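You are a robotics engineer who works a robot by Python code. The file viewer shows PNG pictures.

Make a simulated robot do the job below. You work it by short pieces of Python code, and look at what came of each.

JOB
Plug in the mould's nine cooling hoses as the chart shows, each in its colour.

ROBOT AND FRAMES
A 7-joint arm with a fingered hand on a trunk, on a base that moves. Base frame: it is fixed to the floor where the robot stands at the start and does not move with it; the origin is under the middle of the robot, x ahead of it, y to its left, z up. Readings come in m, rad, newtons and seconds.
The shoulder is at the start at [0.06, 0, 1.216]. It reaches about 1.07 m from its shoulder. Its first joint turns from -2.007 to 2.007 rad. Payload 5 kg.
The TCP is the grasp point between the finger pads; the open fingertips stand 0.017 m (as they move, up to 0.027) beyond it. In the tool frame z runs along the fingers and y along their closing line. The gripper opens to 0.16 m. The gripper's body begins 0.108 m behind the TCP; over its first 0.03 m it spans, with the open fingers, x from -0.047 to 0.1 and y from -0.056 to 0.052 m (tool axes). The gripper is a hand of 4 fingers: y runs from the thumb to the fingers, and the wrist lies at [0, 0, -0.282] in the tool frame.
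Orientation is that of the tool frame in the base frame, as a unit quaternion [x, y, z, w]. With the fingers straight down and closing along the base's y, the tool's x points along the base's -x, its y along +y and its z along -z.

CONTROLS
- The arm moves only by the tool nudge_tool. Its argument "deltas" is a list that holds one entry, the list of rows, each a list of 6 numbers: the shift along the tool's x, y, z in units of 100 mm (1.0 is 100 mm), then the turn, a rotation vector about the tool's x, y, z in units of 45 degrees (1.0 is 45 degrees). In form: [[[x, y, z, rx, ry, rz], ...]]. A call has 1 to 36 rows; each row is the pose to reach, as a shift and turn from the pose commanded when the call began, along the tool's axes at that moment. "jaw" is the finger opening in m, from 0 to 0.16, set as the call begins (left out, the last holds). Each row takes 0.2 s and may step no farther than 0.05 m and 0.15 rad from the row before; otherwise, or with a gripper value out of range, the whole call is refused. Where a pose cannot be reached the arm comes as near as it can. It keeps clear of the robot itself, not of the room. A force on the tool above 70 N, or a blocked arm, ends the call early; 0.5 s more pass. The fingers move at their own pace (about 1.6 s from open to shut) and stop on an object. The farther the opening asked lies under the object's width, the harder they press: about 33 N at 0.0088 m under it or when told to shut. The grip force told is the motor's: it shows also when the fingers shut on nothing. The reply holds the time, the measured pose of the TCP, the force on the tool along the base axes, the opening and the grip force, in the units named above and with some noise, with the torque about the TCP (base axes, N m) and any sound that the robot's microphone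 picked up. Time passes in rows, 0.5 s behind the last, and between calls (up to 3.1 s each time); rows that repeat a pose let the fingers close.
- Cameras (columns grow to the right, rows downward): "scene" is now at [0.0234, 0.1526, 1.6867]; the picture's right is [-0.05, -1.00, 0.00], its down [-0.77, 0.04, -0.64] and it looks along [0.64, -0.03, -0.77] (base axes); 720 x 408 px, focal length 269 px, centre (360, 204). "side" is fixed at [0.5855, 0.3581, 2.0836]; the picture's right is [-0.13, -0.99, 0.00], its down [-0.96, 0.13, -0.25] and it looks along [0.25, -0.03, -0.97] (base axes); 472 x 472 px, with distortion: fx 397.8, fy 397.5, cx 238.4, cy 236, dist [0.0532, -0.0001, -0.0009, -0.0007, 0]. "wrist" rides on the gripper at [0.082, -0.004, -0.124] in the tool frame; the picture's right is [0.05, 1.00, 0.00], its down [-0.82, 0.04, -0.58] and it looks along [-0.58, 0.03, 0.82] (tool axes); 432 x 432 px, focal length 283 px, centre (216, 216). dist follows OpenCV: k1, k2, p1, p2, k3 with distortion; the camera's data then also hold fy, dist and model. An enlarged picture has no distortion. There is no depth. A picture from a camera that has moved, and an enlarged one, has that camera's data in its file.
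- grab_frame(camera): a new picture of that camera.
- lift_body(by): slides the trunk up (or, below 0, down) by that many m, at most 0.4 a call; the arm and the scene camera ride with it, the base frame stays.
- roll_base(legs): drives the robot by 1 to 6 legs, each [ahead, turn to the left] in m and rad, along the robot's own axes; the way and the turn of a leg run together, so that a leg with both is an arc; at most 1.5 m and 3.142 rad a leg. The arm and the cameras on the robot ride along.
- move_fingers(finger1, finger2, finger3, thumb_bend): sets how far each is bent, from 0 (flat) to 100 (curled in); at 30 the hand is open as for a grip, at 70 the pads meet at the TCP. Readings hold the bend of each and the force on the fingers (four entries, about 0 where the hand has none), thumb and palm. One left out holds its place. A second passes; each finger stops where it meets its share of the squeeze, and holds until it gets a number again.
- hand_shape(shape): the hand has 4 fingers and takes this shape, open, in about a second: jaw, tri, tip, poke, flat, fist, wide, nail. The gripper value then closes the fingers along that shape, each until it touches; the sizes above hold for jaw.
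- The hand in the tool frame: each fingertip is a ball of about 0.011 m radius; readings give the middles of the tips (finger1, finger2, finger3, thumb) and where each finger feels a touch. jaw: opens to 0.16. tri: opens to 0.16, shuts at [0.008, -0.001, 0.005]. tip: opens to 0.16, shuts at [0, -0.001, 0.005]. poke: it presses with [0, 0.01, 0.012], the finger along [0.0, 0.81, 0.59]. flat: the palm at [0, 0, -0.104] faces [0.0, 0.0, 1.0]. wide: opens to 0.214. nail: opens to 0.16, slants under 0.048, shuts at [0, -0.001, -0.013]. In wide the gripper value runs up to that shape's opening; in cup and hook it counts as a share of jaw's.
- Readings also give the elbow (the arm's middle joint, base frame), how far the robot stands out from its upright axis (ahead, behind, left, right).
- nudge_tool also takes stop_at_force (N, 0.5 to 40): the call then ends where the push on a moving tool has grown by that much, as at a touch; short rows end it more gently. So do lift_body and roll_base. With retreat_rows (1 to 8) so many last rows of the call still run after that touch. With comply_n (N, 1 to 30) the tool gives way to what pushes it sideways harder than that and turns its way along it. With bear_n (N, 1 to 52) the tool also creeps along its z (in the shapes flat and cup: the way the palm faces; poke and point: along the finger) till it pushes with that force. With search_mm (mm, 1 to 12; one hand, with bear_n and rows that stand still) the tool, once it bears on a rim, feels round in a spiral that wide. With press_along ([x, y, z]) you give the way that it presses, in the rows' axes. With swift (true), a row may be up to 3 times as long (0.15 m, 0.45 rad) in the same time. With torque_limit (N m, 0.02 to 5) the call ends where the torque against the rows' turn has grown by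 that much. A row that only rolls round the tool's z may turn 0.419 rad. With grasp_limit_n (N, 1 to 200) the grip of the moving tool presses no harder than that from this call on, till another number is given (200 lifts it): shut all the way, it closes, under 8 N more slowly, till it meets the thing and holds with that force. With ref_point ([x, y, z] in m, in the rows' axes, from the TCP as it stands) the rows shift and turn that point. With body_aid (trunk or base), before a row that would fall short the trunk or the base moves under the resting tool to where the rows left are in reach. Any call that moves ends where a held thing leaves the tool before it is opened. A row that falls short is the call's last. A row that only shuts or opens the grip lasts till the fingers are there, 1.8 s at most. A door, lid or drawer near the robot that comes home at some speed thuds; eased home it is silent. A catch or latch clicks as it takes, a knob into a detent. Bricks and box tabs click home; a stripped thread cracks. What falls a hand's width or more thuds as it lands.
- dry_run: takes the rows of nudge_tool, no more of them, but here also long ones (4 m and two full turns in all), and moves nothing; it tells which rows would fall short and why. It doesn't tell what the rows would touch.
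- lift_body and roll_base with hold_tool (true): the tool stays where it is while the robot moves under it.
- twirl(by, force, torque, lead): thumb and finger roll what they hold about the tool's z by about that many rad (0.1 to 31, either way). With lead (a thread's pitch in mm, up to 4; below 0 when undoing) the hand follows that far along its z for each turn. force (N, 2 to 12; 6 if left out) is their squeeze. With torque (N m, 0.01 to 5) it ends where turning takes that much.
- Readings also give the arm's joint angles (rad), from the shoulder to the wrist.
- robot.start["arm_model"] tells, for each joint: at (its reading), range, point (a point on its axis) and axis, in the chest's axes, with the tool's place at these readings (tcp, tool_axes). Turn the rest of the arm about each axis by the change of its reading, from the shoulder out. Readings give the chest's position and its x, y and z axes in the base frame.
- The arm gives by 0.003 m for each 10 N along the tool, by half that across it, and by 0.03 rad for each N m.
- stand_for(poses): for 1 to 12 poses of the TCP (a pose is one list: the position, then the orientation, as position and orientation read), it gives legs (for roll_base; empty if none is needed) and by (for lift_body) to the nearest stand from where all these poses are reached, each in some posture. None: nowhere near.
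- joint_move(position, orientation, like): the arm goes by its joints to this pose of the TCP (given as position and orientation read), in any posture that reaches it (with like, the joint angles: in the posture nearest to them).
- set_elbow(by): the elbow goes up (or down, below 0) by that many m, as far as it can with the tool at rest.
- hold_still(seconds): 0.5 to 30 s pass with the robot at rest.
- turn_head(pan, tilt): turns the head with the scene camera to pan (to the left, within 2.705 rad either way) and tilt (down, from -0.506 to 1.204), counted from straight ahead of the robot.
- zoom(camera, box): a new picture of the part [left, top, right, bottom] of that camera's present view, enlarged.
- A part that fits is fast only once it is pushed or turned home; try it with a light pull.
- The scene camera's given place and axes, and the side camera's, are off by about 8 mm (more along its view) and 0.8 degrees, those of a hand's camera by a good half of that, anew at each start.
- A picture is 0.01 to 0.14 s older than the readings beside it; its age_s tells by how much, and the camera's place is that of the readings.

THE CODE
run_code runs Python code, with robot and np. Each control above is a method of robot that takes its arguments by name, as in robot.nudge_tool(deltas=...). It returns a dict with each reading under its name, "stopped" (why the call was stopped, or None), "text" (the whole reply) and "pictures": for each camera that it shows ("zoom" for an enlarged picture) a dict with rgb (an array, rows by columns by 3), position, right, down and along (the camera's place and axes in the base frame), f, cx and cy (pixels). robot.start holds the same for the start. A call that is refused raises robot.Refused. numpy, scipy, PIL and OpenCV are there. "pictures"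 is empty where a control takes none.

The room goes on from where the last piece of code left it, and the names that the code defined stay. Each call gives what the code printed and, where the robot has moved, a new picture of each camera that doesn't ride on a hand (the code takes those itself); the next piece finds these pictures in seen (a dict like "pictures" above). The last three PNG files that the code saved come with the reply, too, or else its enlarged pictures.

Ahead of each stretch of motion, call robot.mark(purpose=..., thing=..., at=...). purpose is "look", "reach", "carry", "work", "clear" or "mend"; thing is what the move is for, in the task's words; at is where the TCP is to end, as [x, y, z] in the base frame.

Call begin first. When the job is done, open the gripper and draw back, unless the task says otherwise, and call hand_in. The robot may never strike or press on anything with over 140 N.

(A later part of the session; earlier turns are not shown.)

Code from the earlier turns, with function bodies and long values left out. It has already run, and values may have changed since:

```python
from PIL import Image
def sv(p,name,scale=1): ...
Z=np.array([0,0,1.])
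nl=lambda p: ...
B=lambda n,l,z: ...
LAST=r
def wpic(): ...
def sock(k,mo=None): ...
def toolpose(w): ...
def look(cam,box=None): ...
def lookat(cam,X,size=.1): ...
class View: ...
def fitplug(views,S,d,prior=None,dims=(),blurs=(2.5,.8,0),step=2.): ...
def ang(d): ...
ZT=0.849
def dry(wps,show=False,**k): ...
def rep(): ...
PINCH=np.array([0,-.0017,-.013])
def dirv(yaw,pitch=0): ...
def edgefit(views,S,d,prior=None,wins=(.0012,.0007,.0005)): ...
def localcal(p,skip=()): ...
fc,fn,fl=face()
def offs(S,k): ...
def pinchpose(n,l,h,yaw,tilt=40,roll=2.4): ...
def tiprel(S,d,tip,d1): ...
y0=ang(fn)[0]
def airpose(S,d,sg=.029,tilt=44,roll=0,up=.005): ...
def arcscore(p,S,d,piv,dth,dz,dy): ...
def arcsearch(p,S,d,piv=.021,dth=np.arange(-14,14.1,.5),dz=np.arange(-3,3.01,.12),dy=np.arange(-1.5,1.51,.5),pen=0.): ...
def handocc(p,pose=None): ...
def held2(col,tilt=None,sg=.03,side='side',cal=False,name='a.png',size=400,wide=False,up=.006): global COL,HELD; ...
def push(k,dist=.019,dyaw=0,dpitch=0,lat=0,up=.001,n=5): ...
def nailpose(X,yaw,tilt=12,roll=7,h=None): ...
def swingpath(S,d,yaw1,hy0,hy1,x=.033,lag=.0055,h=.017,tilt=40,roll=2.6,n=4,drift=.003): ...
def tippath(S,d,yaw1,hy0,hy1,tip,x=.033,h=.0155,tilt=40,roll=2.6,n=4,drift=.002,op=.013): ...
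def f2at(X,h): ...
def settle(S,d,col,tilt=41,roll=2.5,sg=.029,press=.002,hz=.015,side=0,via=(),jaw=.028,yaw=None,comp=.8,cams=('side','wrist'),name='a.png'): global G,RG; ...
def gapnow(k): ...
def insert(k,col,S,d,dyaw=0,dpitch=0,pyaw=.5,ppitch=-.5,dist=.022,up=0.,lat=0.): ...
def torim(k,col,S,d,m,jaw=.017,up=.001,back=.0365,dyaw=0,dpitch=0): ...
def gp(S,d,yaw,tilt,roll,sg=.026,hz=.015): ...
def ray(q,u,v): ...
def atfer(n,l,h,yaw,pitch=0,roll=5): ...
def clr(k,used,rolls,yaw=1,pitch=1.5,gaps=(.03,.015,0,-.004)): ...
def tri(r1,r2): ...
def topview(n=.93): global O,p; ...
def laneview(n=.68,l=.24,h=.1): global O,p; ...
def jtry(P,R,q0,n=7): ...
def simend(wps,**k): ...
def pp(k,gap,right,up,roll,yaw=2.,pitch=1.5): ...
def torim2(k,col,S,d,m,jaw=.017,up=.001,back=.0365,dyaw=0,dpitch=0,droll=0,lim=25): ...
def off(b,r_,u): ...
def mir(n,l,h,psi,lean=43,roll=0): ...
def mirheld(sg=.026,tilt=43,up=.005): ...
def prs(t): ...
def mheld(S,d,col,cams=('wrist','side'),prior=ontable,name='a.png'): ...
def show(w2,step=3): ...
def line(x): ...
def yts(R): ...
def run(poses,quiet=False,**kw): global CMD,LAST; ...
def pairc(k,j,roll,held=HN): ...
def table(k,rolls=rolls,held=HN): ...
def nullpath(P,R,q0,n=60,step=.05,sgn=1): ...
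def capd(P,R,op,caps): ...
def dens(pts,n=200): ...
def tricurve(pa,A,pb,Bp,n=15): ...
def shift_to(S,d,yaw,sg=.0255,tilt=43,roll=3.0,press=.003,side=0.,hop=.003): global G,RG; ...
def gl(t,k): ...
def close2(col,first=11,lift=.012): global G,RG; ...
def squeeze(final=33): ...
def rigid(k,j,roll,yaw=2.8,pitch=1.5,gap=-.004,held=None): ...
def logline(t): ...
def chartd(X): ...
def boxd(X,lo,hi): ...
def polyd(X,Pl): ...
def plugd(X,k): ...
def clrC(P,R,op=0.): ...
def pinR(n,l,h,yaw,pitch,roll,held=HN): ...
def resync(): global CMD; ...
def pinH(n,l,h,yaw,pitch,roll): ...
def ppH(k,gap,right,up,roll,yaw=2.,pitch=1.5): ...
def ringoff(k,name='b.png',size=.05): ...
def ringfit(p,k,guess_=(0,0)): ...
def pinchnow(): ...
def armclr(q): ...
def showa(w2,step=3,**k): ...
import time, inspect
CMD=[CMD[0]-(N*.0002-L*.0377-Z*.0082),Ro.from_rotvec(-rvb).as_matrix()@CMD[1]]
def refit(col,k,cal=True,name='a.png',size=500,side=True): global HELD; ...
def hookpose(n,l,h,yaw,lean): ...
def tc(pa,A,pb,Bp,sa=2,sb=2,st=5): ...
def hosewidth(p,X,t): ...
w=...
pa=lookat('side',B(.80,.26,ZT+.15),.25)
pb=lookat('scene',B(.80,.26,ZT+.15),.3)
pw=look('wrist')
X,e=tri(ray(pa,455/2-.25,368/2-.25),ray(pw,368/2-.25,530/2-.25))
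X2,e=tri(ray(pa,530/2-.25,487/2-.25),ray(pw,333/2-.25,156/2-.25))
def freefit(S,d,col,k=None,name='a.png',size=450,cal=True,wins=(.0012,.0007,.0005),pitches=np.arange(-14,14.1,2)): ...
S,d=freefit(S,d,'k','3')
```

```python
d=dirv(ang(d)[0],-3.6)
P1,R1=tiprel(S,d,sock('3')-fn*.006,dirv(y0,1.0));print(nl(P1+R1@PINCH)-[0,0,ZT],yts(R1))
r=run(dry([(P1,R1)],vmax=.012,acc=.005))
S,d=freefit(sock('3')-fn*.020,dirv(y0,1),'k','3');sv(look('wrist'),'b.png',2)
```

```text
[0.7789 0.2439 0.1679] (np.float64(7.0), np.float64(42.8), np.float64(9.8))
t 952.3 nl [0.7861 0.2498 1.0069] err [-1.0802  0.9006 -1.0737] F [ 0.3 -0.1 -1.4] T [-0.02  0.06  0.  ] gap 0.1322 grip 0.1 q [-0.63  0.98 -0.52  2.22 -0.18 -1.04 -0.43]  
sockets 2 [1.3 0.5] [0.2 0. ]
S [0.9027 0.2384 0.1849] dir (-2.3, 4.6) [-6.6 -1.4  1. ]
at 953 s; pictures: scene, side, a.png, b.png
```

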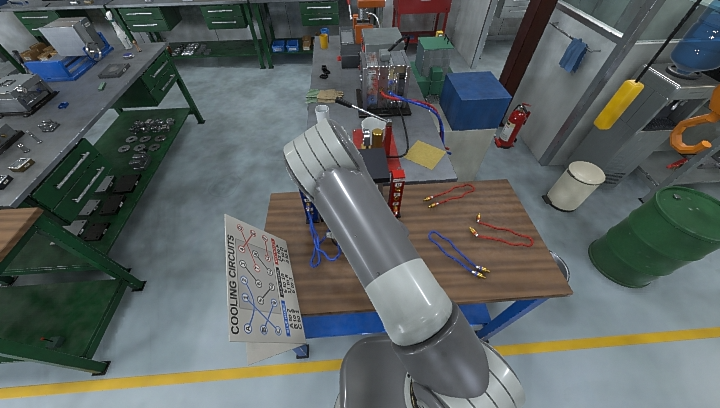

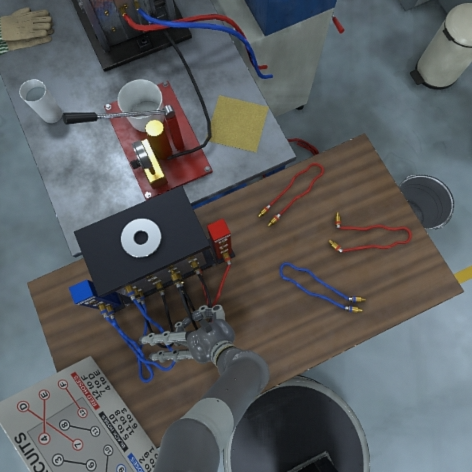

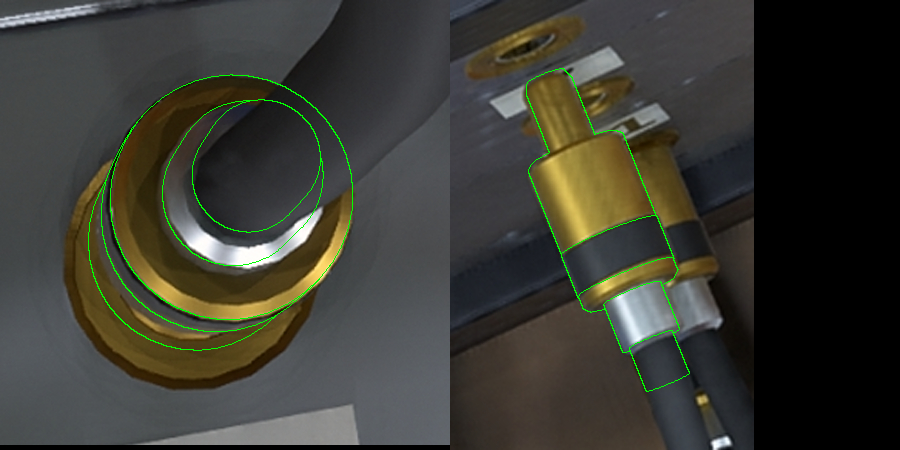

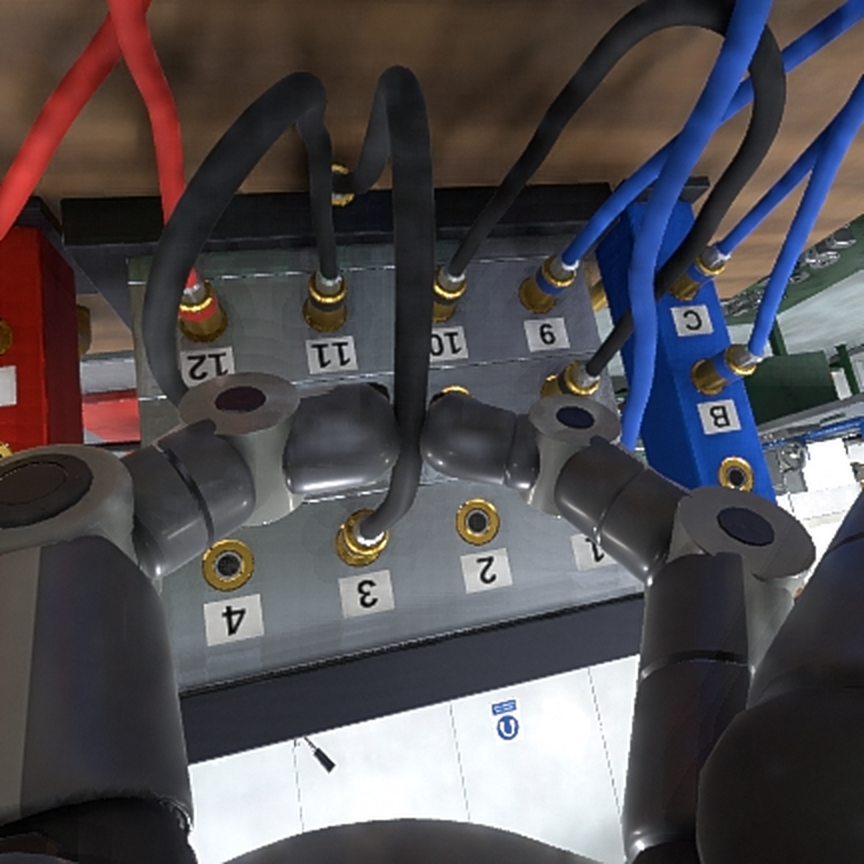

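```python
robot.mark(purpose='work',thing='black plug into port 3',at=(CMD[0]+fn*.09).tolist())
d=dirv(ang(d)[0],3.0);S=S-Z*.0004-fl*.0003
P1,R1=tiprel(S,d,sock('3')-fn*.002,dirv(y0,2.0))
r=run(dry([(P1,R1)],vmax=.004)+[(P1+fn*a,R1) for a in (.002,.004,.006)],stop_at_force=4)
S,d=freefit(sock('3')-fn*.010,dirv(y0,2),'k','3')
```

```text
t 953.9 nl [0.7957 0.2452 1.0089] err [-1.2962 -0.7629 -1.1026] F [-0.8 -0.5 -1.7] T [-0.    0.05  0.01] gap 0.1322 grip 0.1 q [-0.6   0.97 -0.53  2.19 -0.27 -1.02 -0.41]  
sockets 2 [0.7 0.6] [0.3 0. ]
S [0.9121 0.2386 0.1872] dir (-0.7, 4.7) [ 2.7 -0.8  3.4]
at 954 s; pictures: scene, side, a.png
```

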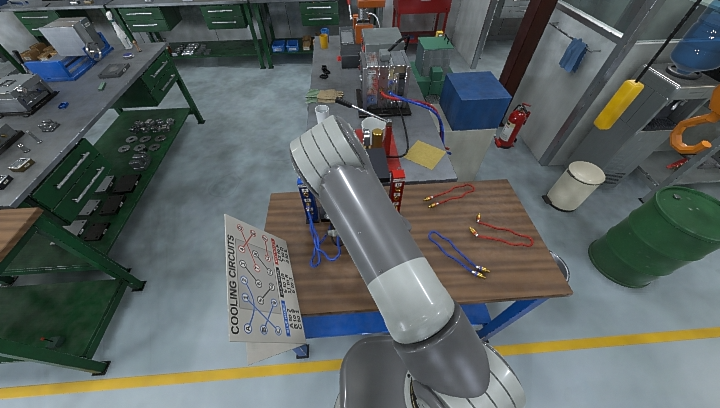

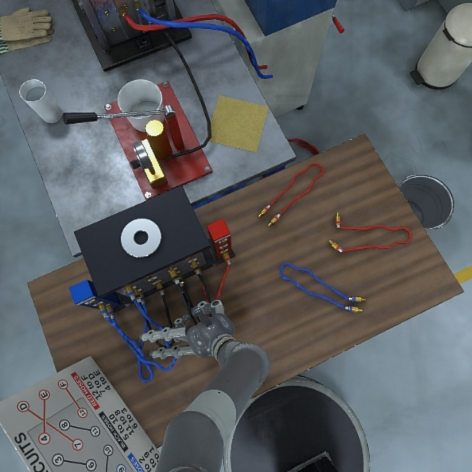

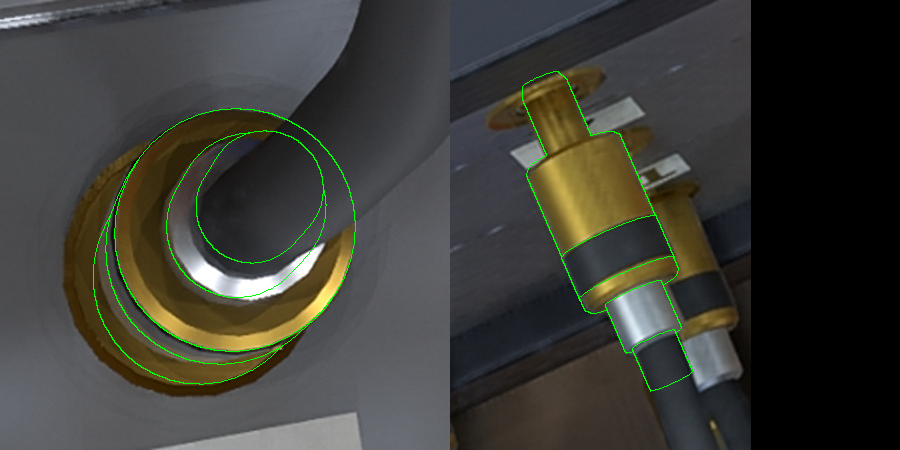

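```python
P0,R0=CMD[0].copy(),CMD[1].copy()
r=run([(P0+fn*.0085*a-Z*.0012*a+fl*.0004*a,R0) for a in (.25,.5,.75,1)],stop_at_force=5)
S,d=freefit(sock('3')-fn*.006,dirv(y0,0),'k','3');sv(look('wrist'),'b.png',2);sv(lookat('side',B(.84,.25,ZT+.15),.22),'c.png',1.6)
```

```text
t 955.2 nl [0.8025 0.2471 1.0074] err [-2.9816  0.764  -1.4026] F [-5.4  1.1 -0.8] T [-0.02 -0.05 -0.04] gap 0.1321 grip 0.1 q [-0.59  0.98 -0.52  2.17 -0.28 -1.01 -0.4 ]  
sockets 2 [ 0.1 -0.1] [0.2 0.2]
S [0.9127 0.2396 0.1854] dir (0.1, -15.9) [ 2.9  0.4 -3.4]
at 955 s; pictures: scene, side, a.png, b.png, c.png
```

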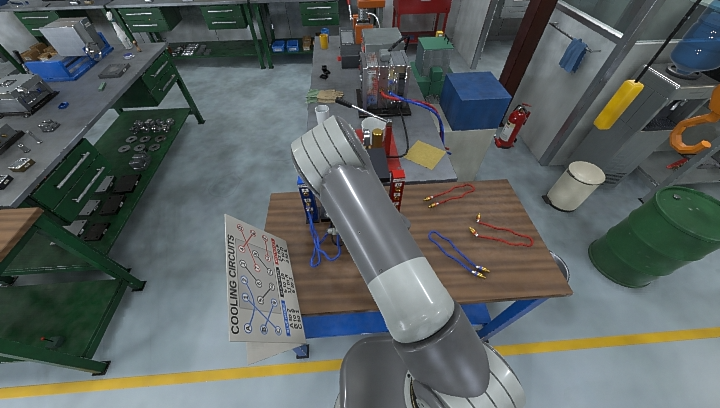

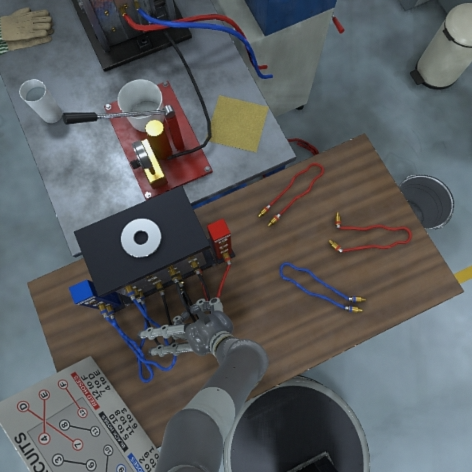

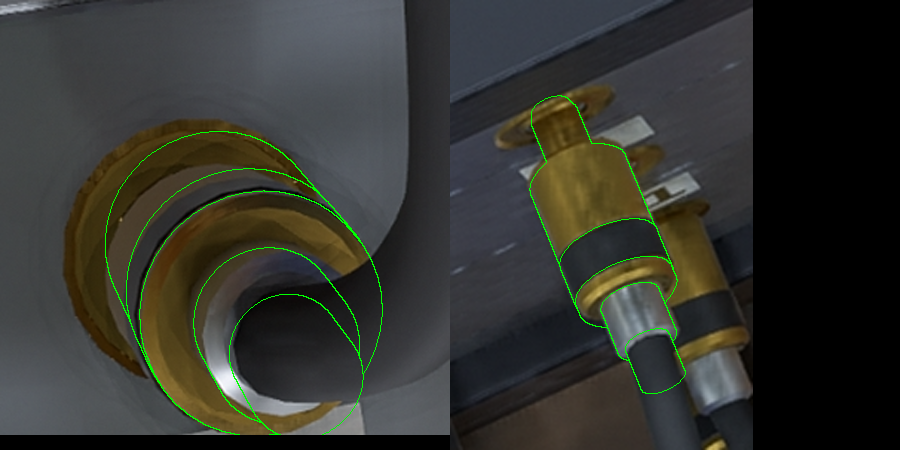

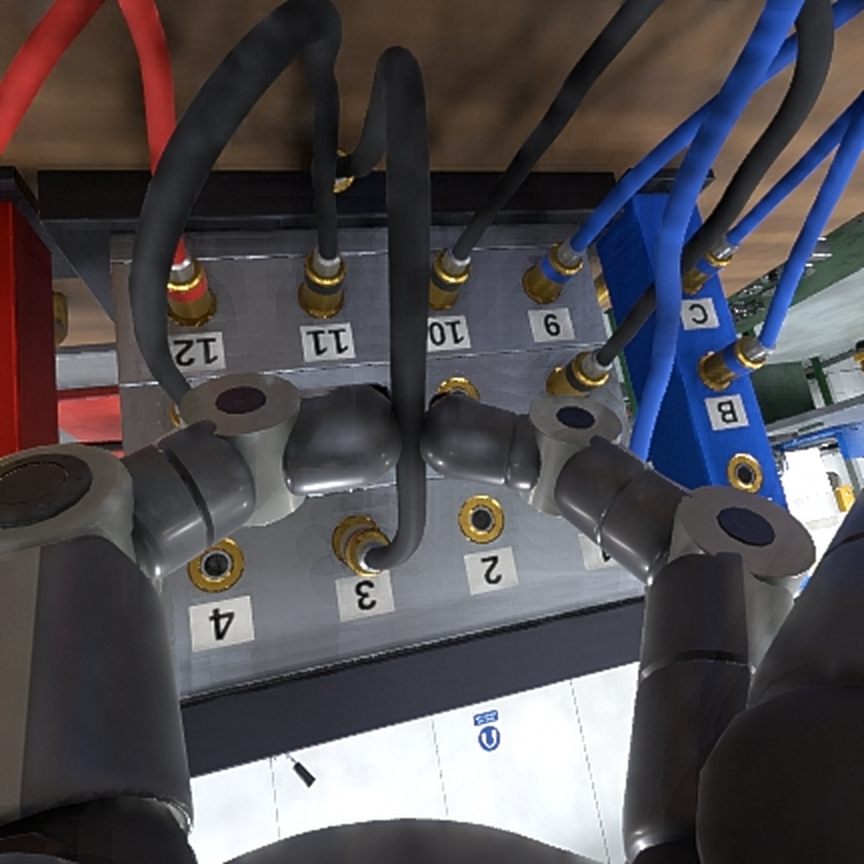

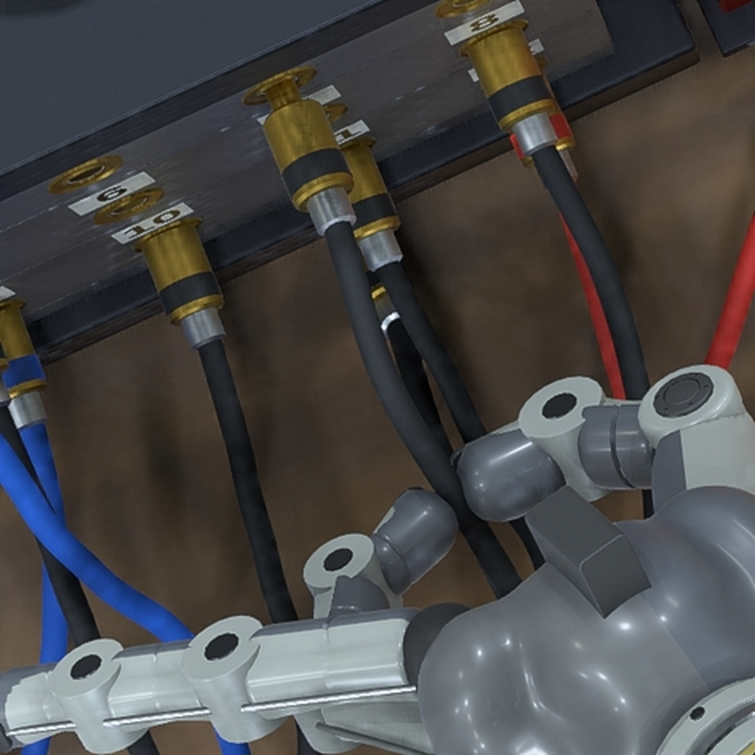

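```python
P0,R0=CMD[0].copy(),CMD[1].copy();pin=nl(P0+R0@PINCH)-[0,0,ZT];print(pin,yts(R0),nl(sock('3'))-[0,0,ZT])
y_,t_,r_=yts(R0)
w=[pinchpose(pin[0]-.005,pin[1],pin[2]+.004,y_,t_-5,r_),pinchpose(pin[0]-.007,pin[1],.185,y_-1,t_-21,r_)]
r=run(dry(w,vmax=.005,wmax=.06,rad=.003));print(nl(np.array(r['force'])))
S,d=freefit(sock('3')-fn*.009,dirv(y0,-2),'k','3');sv(look('wrist'),'b.png',2);sv(lookat('side',B(.84,.25,ZT+.15),.22),'c.png',1.6)
```

```text
[0.7976 0.241  0.1688] (np.float64(8.8), np.float64(41.8), np.float64(9.8)) [0.9233 0.2392 0.185 ]
t 956.9 nl [0.7928 0.2465 1.0227] err [-1.8052  0.4271  0.1491] F [-3.7  0.2  0. ] T [-0.02 -0.03 -0.03] gap 0.1321 grip 0.1 q [-0.5   0.84 -0.48  2.   -1.28 -0.62  0.24]  
[-3.7328  0.1614  0.    ]
sockets 2 [ 1.1 -0.2] [0.2 0. ]
S [0.9136 0.2402 0.1868] dir (-2.5, -5.1) [4.2 0.4 0.6]
at 957 s; pictures: scene, side, a.png, b.png, c.png
```

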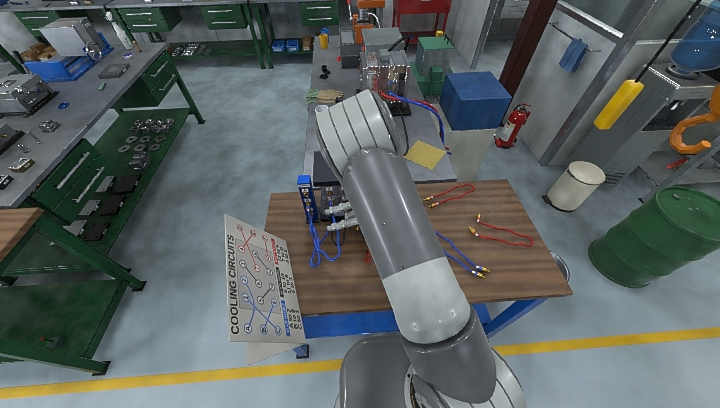

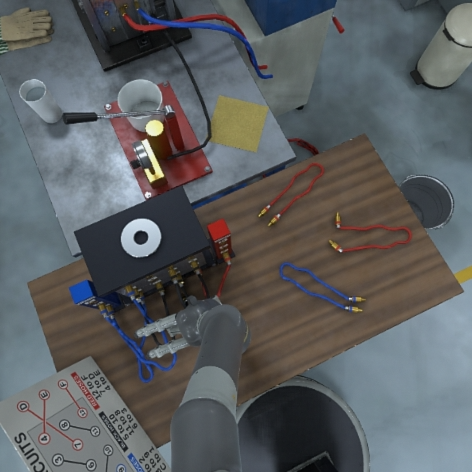

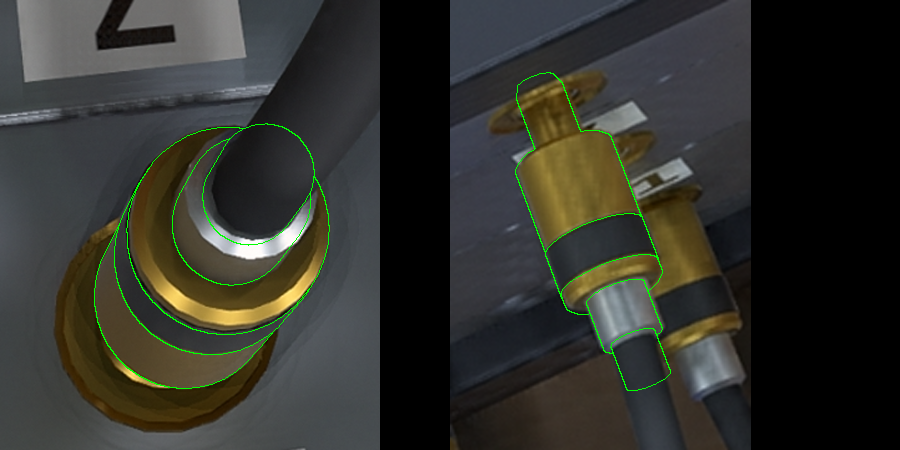

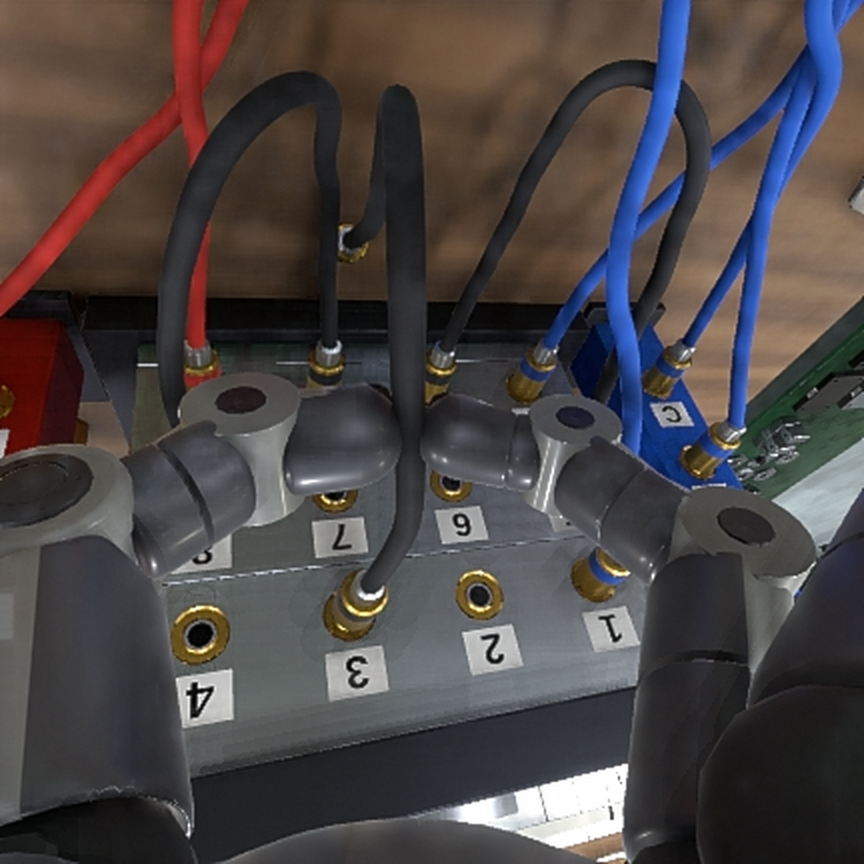

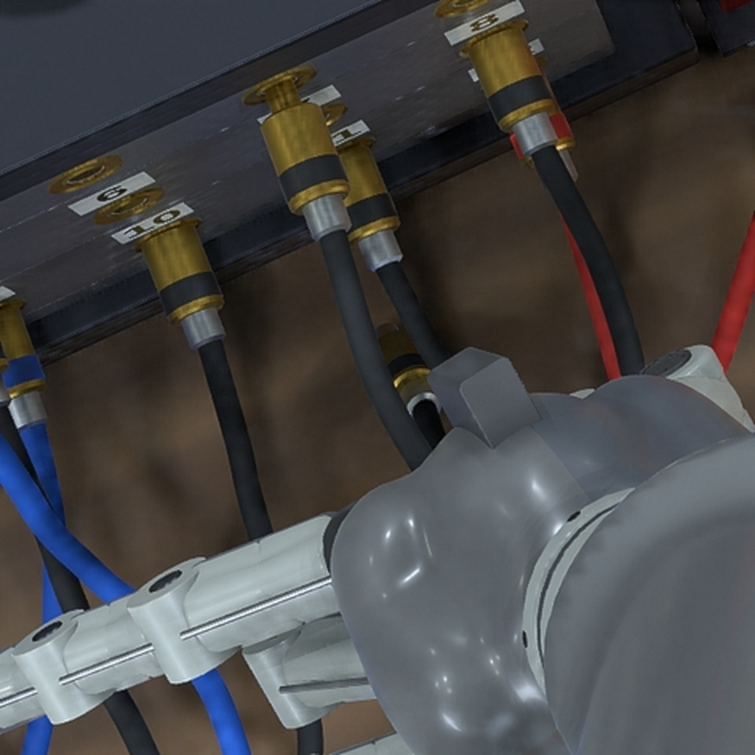

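```python
P0,R0=CMD[0].copy(),CMD[1].copy();pin=nl(P0+R0@PINCH)-[0,0,ZT];y_,t_,r_=yts(R0);print(y0,pin,y_,t_,r_)
w=[pinchpose(pin[0]-.0005,pin[1]-.0005,pin[2]-.001,y_-4,t_-8,r_),pinchpose(pin[0]+.003,pin[1]-.0005,pin[2]-.001,y_-4,t_-9,r_)]
r=run(dry(w,vmax=.004,wmax=.05,rad=.001));print(nl(np.array(r['force'])))
S,d=freefit(sock('3')-fn*.008,dirv(y0,-1),'k','3')
```

```text
-0.3 [0.7906 0.241  0.185 ] 7.8 20.8 9.8
t 958.0 nl [0.7937 0.2465 1.0199] err [-2.2564  1.2527 -1.0918] F [-5.4  0.3 -2.2] T [ 0.02 -0.03  0.02] gap 0.1321 grip 0.1 q [-0.53  0.88 -0.53  1.89 -1.63 -0.71  0.72]  
[-5.3781  0.2754 -2.2   ]
sockets 4 [1.1 0.5] [0.1 0.1]
S [0.9141 0.2408 0.1875] dir (-5.9, -8.7) [4.5 0.2 0.4]
at 958 s; pictures: scene, side, a.png
```

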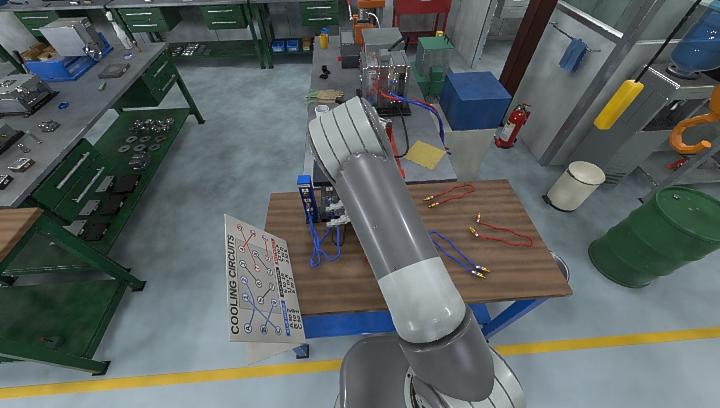

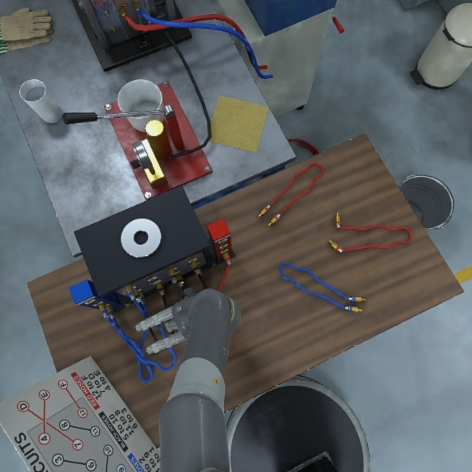

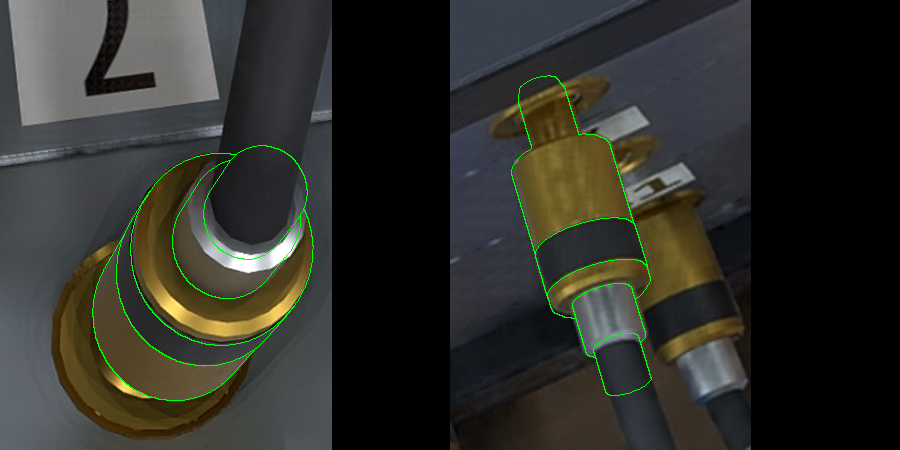

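```python
print(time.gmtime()[3:5],LAST['time'],nl(CMD[0]+CMD[1]@PINCH)-[0,0,ZT],yts(CMD[1]))
P0,R0=CMD[0].copy(),CMD[1].copy()
r=run([(P0-fn*.0018,R0),(P0-fn*.0035,R0),(P0-fn*.0035,R0),(P0-fn*.0035,R0)]);print(nl(np.array(r['force'])),nl(np.array(r['mean force'])) if 'mean force' in r else '')
S,d=freefit(sock('3')-fn*.009,dirv(y0,-1),'k','3');sv(look('wrist'),'b.png',2)
```

```text
(11, 2) 958.0 [0.7936 0.2405 0.184 ] (np.float64(3.8), np.float64(11.8), np.float64(9.8))
t 958.9 nl [0.7901 0.2454 1.021 ] err [-2.3845  0.1014  0.0082] F [-3.2 -0.3 -0.6] T [-0.03 -0.   -0.01] gap 0.1321 grip 0.0 q [-0.53  0.87 -0.53  1.89 -1.63 -0.71  0.71]  
[-3.1598 -0.3402 -0.6   ] [-3.3174 -0.4047 -1.24  ]
sockets 4 [0.8 0.1] [0.3 0.1]
S [0.9141 0.2408 0.1879] dir (-6.2, -9.0) [4.6 0.1 0.7]
at 959 s; pictures: scene, side, a.png, b.png
```

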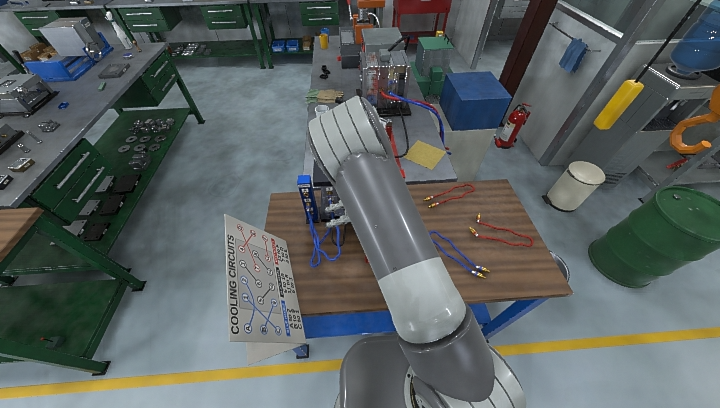

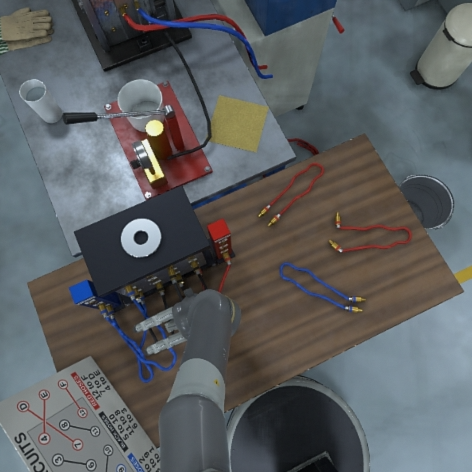

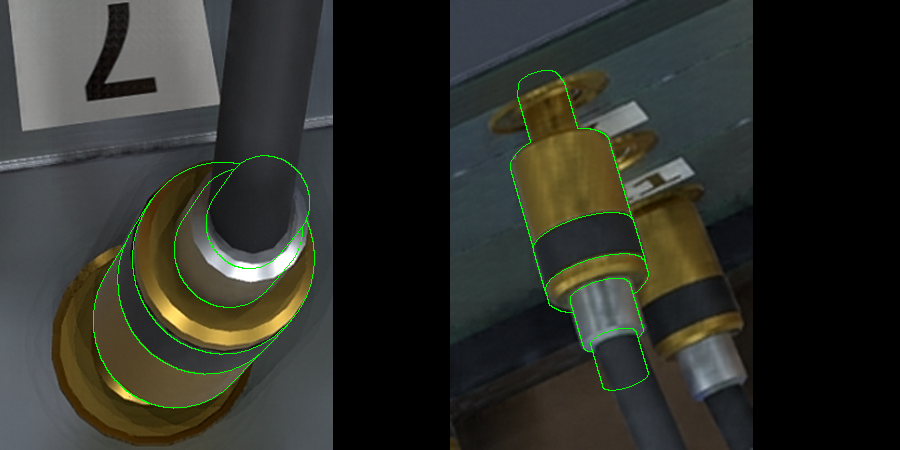

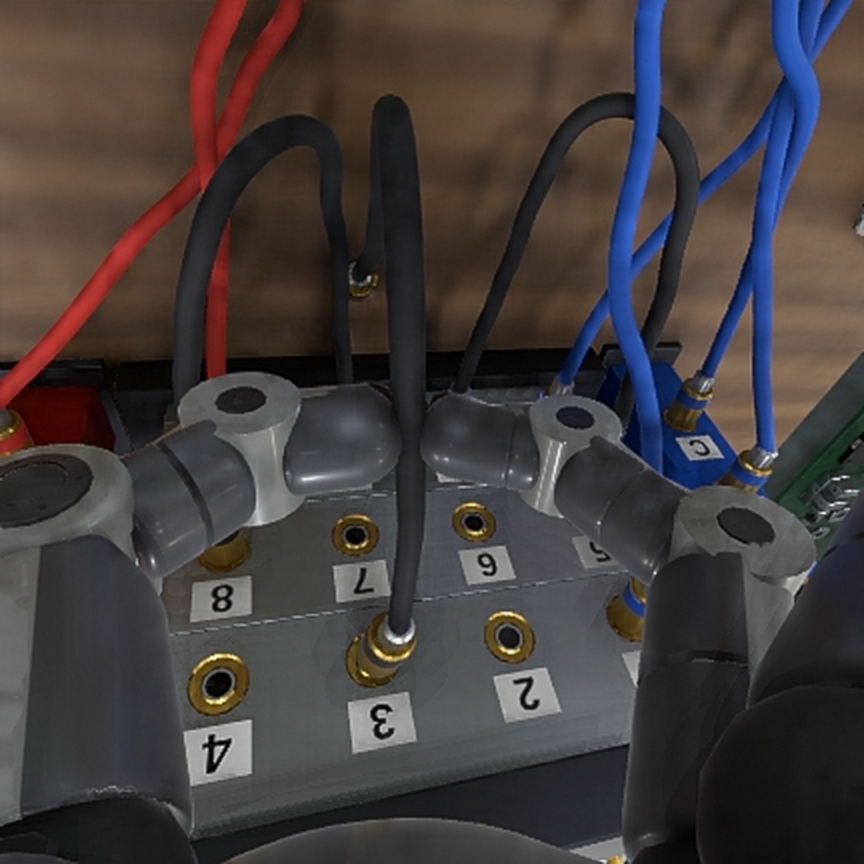

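```python
P0,R0=CMD[0].copy(),CMD[1].copy()
w=[(P0-fn*.012+Z*.002,R0),pinchpose(.74,.255,.205,6,8,6),pinchpose(.64,.255,.20,16,-22,2),pinchpose(.603,.245,.165,22,-40,0)]
showa(w+[pinchpose(.603,.245,.13,22,-40,0),pinchpose(.63,.256,.065,22,-36,0)],2)
```

```text
[0.779 0.241 0.186] [-0.54  0.86 -0.53  1.92 -1.63 -0.71  0.71  0.  ] (0.407, array([0.51, 0.28, 1.61])) (238, 'f1')
[0.733 0.255 0.204] [-0.68  0.81 -0.62  1.98 -1.83 -0.75  0.91  0.  ] (0.39, array([0.48, 0.31, 1.62])) (222, 'f1')
[0.69  0.255 0.203] [-0.74  0.86 -0.67  1.91 -2.01 -0.99  1.16  0.  ] (0.377, array([0.48, 0.33, 1.61])) (213, 'f3')
[0.649 0.254 0.198] [-0.76  0.93 -0.66  1.84 -2.11 -1.21  1.33  0.  ] (0.355, array([0.48, 0.34, 1.58])) (195, 'f3')
[0.618 0.249 0.179] [-0.75  1.05 -0.62  1.72 -2.16 -1.41  1.46  0.  ] (0.322, array([0.5 , 0.36, 1.54])) (176, 'f3')
[0.605 0.246 0.13 ] [-0.73  1.21 -0.57  1.61 -2.17 -1.48  1.51  0.  ] (0.282, array([0.52, 0.36, 1.49])) (149, 'f3')
[0.626 0.254 0.076] [-0.7   1.31 -0.54  1.5  -2.14 -1.41  1.49  0.  ] (0.257, array([0.54, 0.36, 1.45])) (120, 'f3')
[0.63  0.256 0.065] [-0.69  1.33 -0.54  1.48 -2.14 -1.4   1.49  0.  ] (0.252, array([0.54, 0.36, 1.44])) (115, 'f3')
14 every row is in reach
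at 959 s; pictures: scene, side
```

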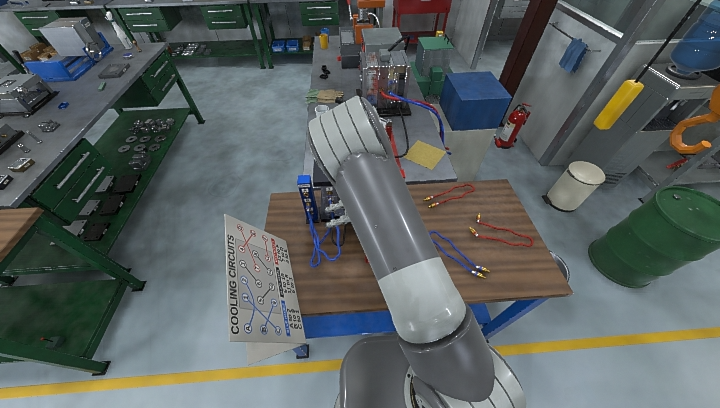

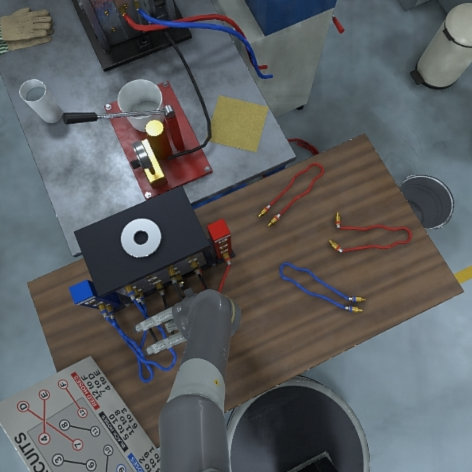

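```python
import time, inspect
print(w)
print(nl(CMD[0]))
```

```text
[(array([0.6665, 0.4745, 1.023 ]), array([[-0.9218, -0.3727,  0.1067],
       [-0.3312,  0.9001,  0.2829],
       [-0.2015,  0.2255, -0.9532]])), (array([0.6251, 0.4754, 1.0416]), array([[-0.9106, -0.4087,  0.0616],
       [-0.3895,  0.8983,  0.2032],
       [-0.1384,  0.161 , -0.9772]])), (array([0.5243, 0.44  , 1.0371]), array([[-0.7614, -0.539 , -0.3603],
       [-0.5293,  0.8377, -0.1347],
       [ 0.3744,  0.0882, -0.9231]])), (array([0.4899, 0.4159, 1.0041]), array([[-0.5868, -0.6134, -0.5286],
       [-0.4924,  0.7886, -0.3684],
       [ 0.6428,  0.0441, -0.7648]]))]
[0.7925 0.2453 1.021 ]
at 959 s; pictures: none, as the robot has not moved
```

```python
p=lookat('side',B(.76,.26,ZT+.1),.28); sv(p,'a.png',1)
p=look('wrist'); sv(p,'b.png',2)
p=lookat('scene',B(.76,.26,ZT+.1),.3); sv(p,'c.png',1)
```

```text
at 959 s; pictures: a.png, b.png, c.png
```

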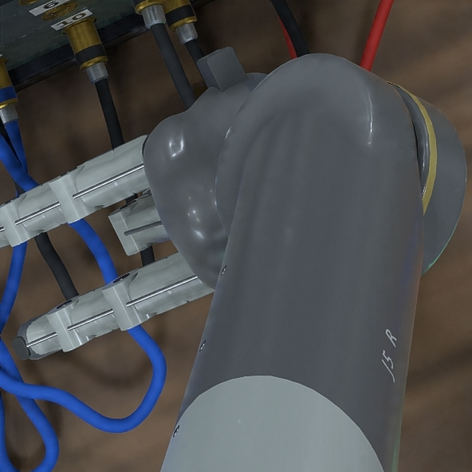

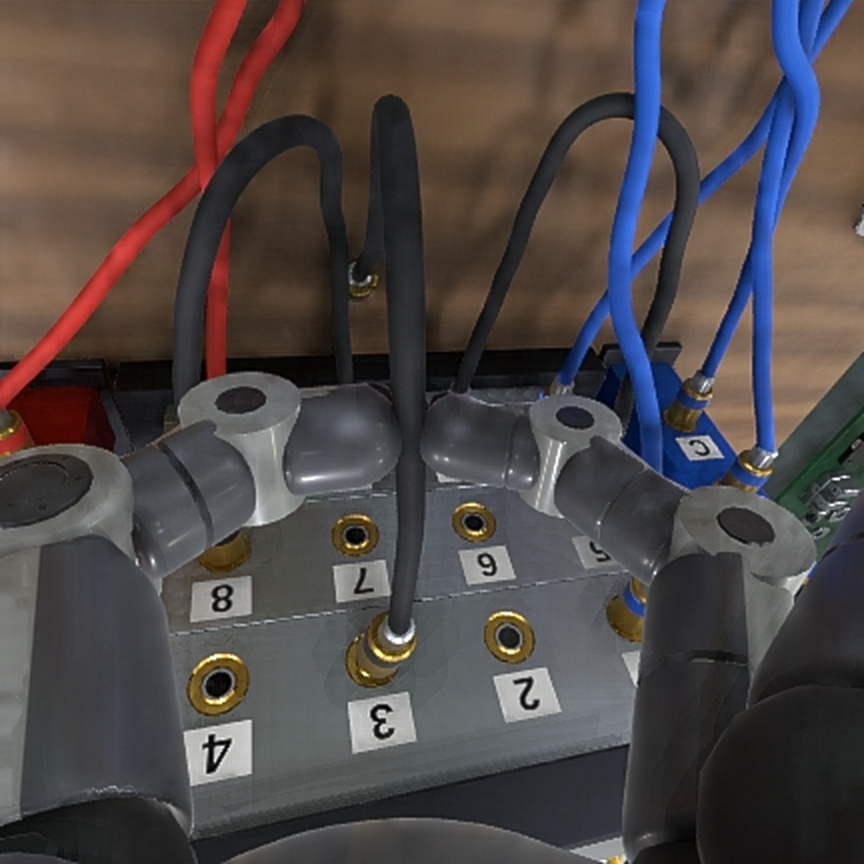

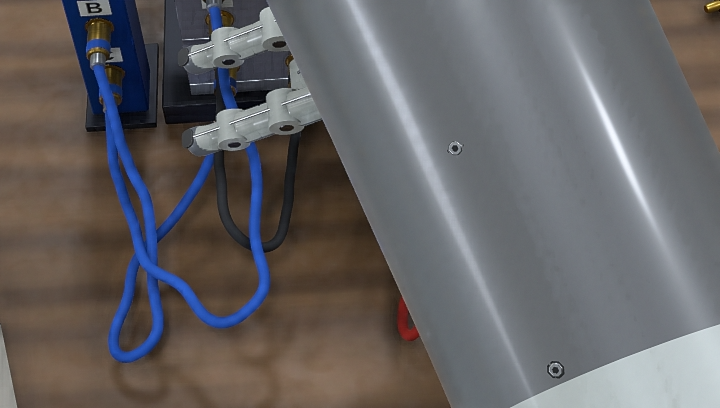

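```python
robot.mark(purpose='mend',thing='black hose 6-3',at=w[-1][0].tolist())
r=run(dry(w,vmax=.025,wmax=.1)); rep()
p=look('wrist'); sv(p,'b.png',2)
p=lookat('side',B(.62,.25,ZT+.08),.25); sv(p,'a.png',1.5)
p=lookat('scene',B(.62,.25,ZT+.08),.25); sv(p,'c.png',1)
```

```text
t 962.1 nl [0.5927 0.2452 1.0026] err [-1.743   0.9895 -1.5329] F [-0.2 -0.  -0.3] T [-0.02  0.02  0.02] gap 0.1321 grip 0.1 q [-0.75  1.13 -0.6   1.66 -2.17 -1.52  1.52]  
 pinch z 1.0139 ff [0.1, 0.0, 0.0, 0.0, 0.0, 0.0] touch None tips [[30.4, 128.1, -17.9], [0.2, 10.2, -11.7], [-29.9, 127.5, -19.0], [0.2, -16.0, -14.1]]
at 963 s; pictures: scene, side, b.png, a.png, c.png
```

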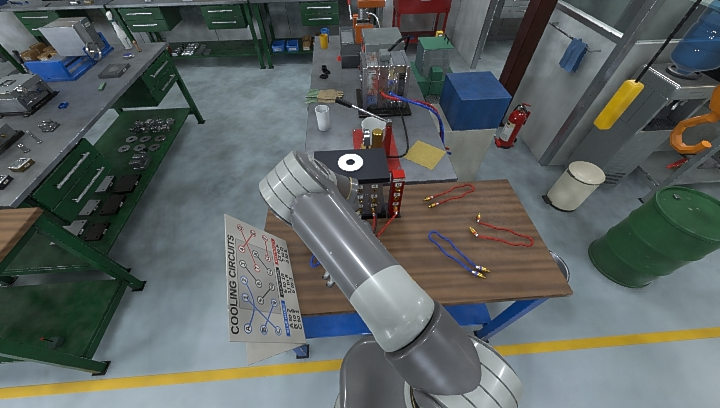

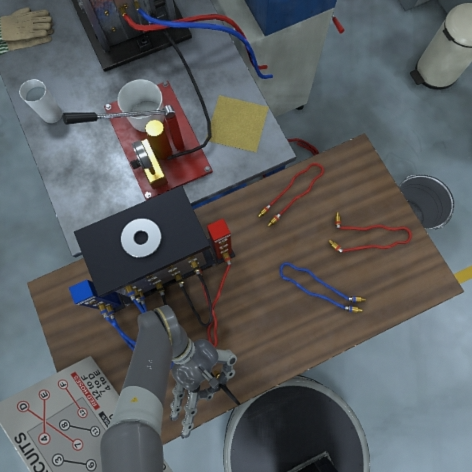

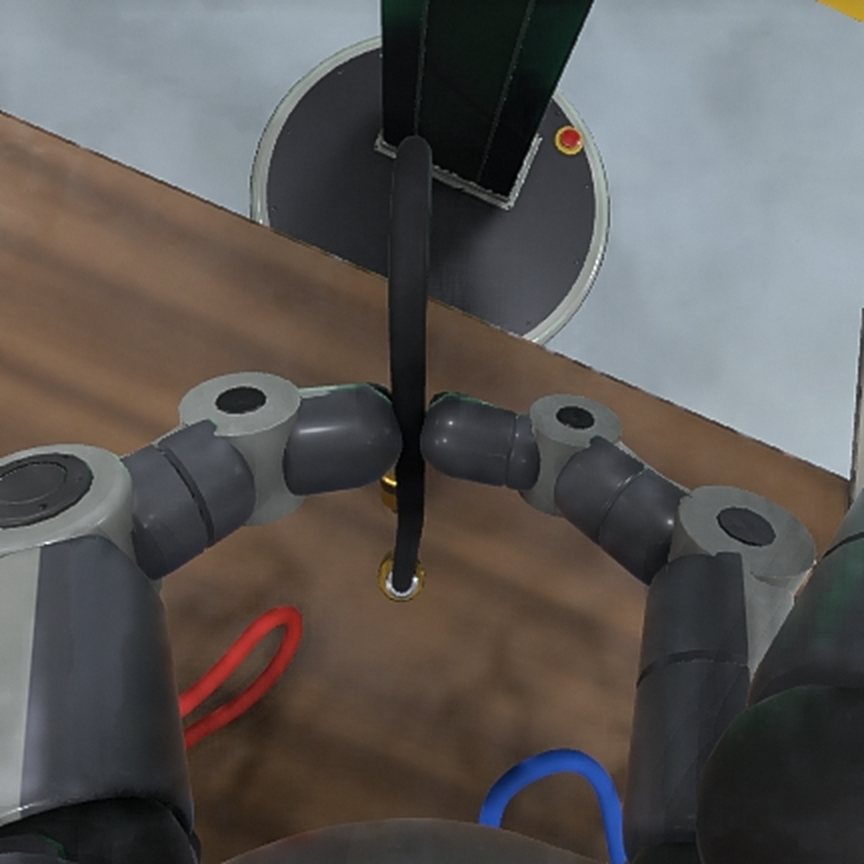

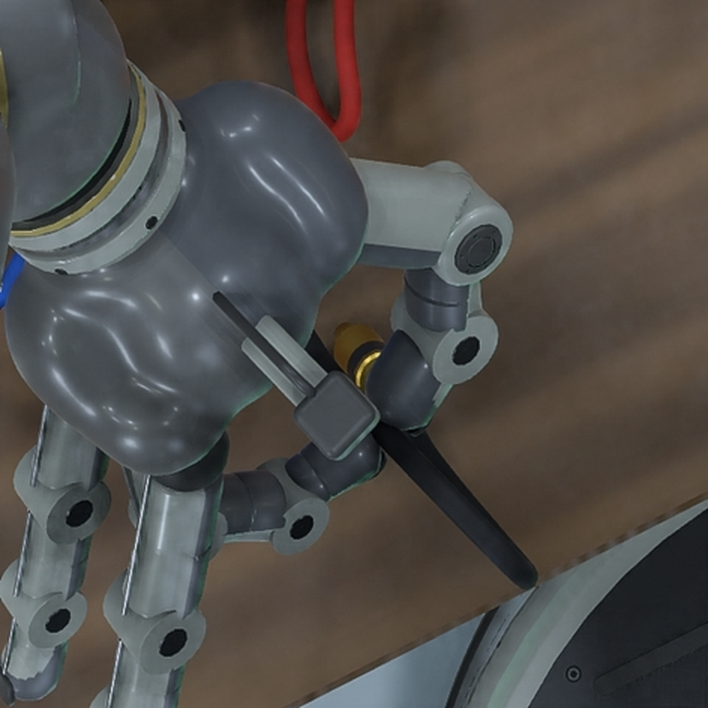

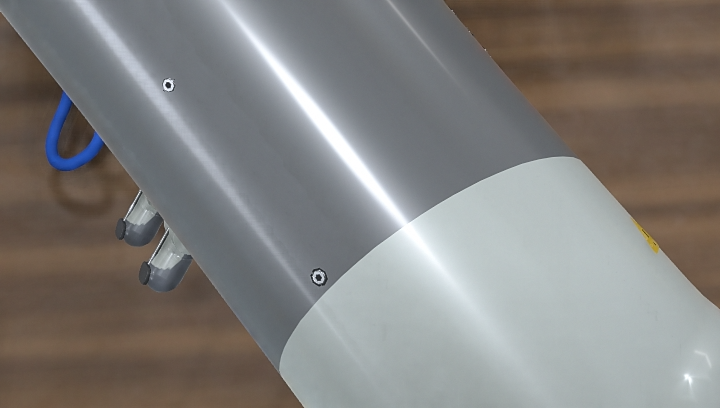

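```python
m,Pa,Ra=pinchnow(); print('pinch',nl(m)-[0,0,ZT])
pw=look('wrist'); print('cam',nl(pw['position'])-[0,0,ZT])
pz=look('wrist',[170,215,240,315]); sv(pz,'a.png',1.5)
print(pz['rgb'].shape,pz['f'])
ps=lookat('side',B(.6,.24,ZT+.08),.13); sv(ps,'b.png',1.5)
for (u,v) in [(201,289),(195,245),(207,72)]:
    o,dv=ray(pw,u,v) if isinstance(ray(pw,u,v),tuple) else (pw['position'],ray(pw,u,v))
    for t in (.15,.18,.2,.22,.24,.26): print(u,v,t,(nl(o+dv*t)-[0,0,ZT]).round(3))
```

```text
pinch [0.601  0.2462 0.1644]
cam [0.6121 0.2454 0.3008]
(432, 432, 3) 1220.9
201 289 0.15 [0.635 0.259 0.153]
201 289 0.18 [0.64  0.262 0.124]
201 289 0.2 [0.643 0.263 0.104]
201 289 0.22 [0.646 0.265 0.084]
201 289 0.24 [0.649 0.267 0.065]
201 289 0.26 [0.652 0.269 0.045]
195 245 0.15 [0.616 0.247 0.151]
195 245 0.18 [0.616 0.248 0.121]
195 245 0.2 [0.617 0.248 0.101]
195 245 0.22 [0.617 0.248 0.081]
195 245 0.24 [0.618 0.249 0.061]
195 245 0.26 [0.618 0.249 0.041]
207 72 0.15 [0.538 0.221 0.173]
207 72 0.18 [0.523 0.216 0.147]
207 72 0.2 [0.513 0.213 0.13 ]
207 72 0.22 [0.503 0.209 0.113]
207 72 0.24 [0.494 0.206 0.096]
207 72 0.26 [0.484 0.203 0.079]
at 963 s; pictures: a.png, b.png
```

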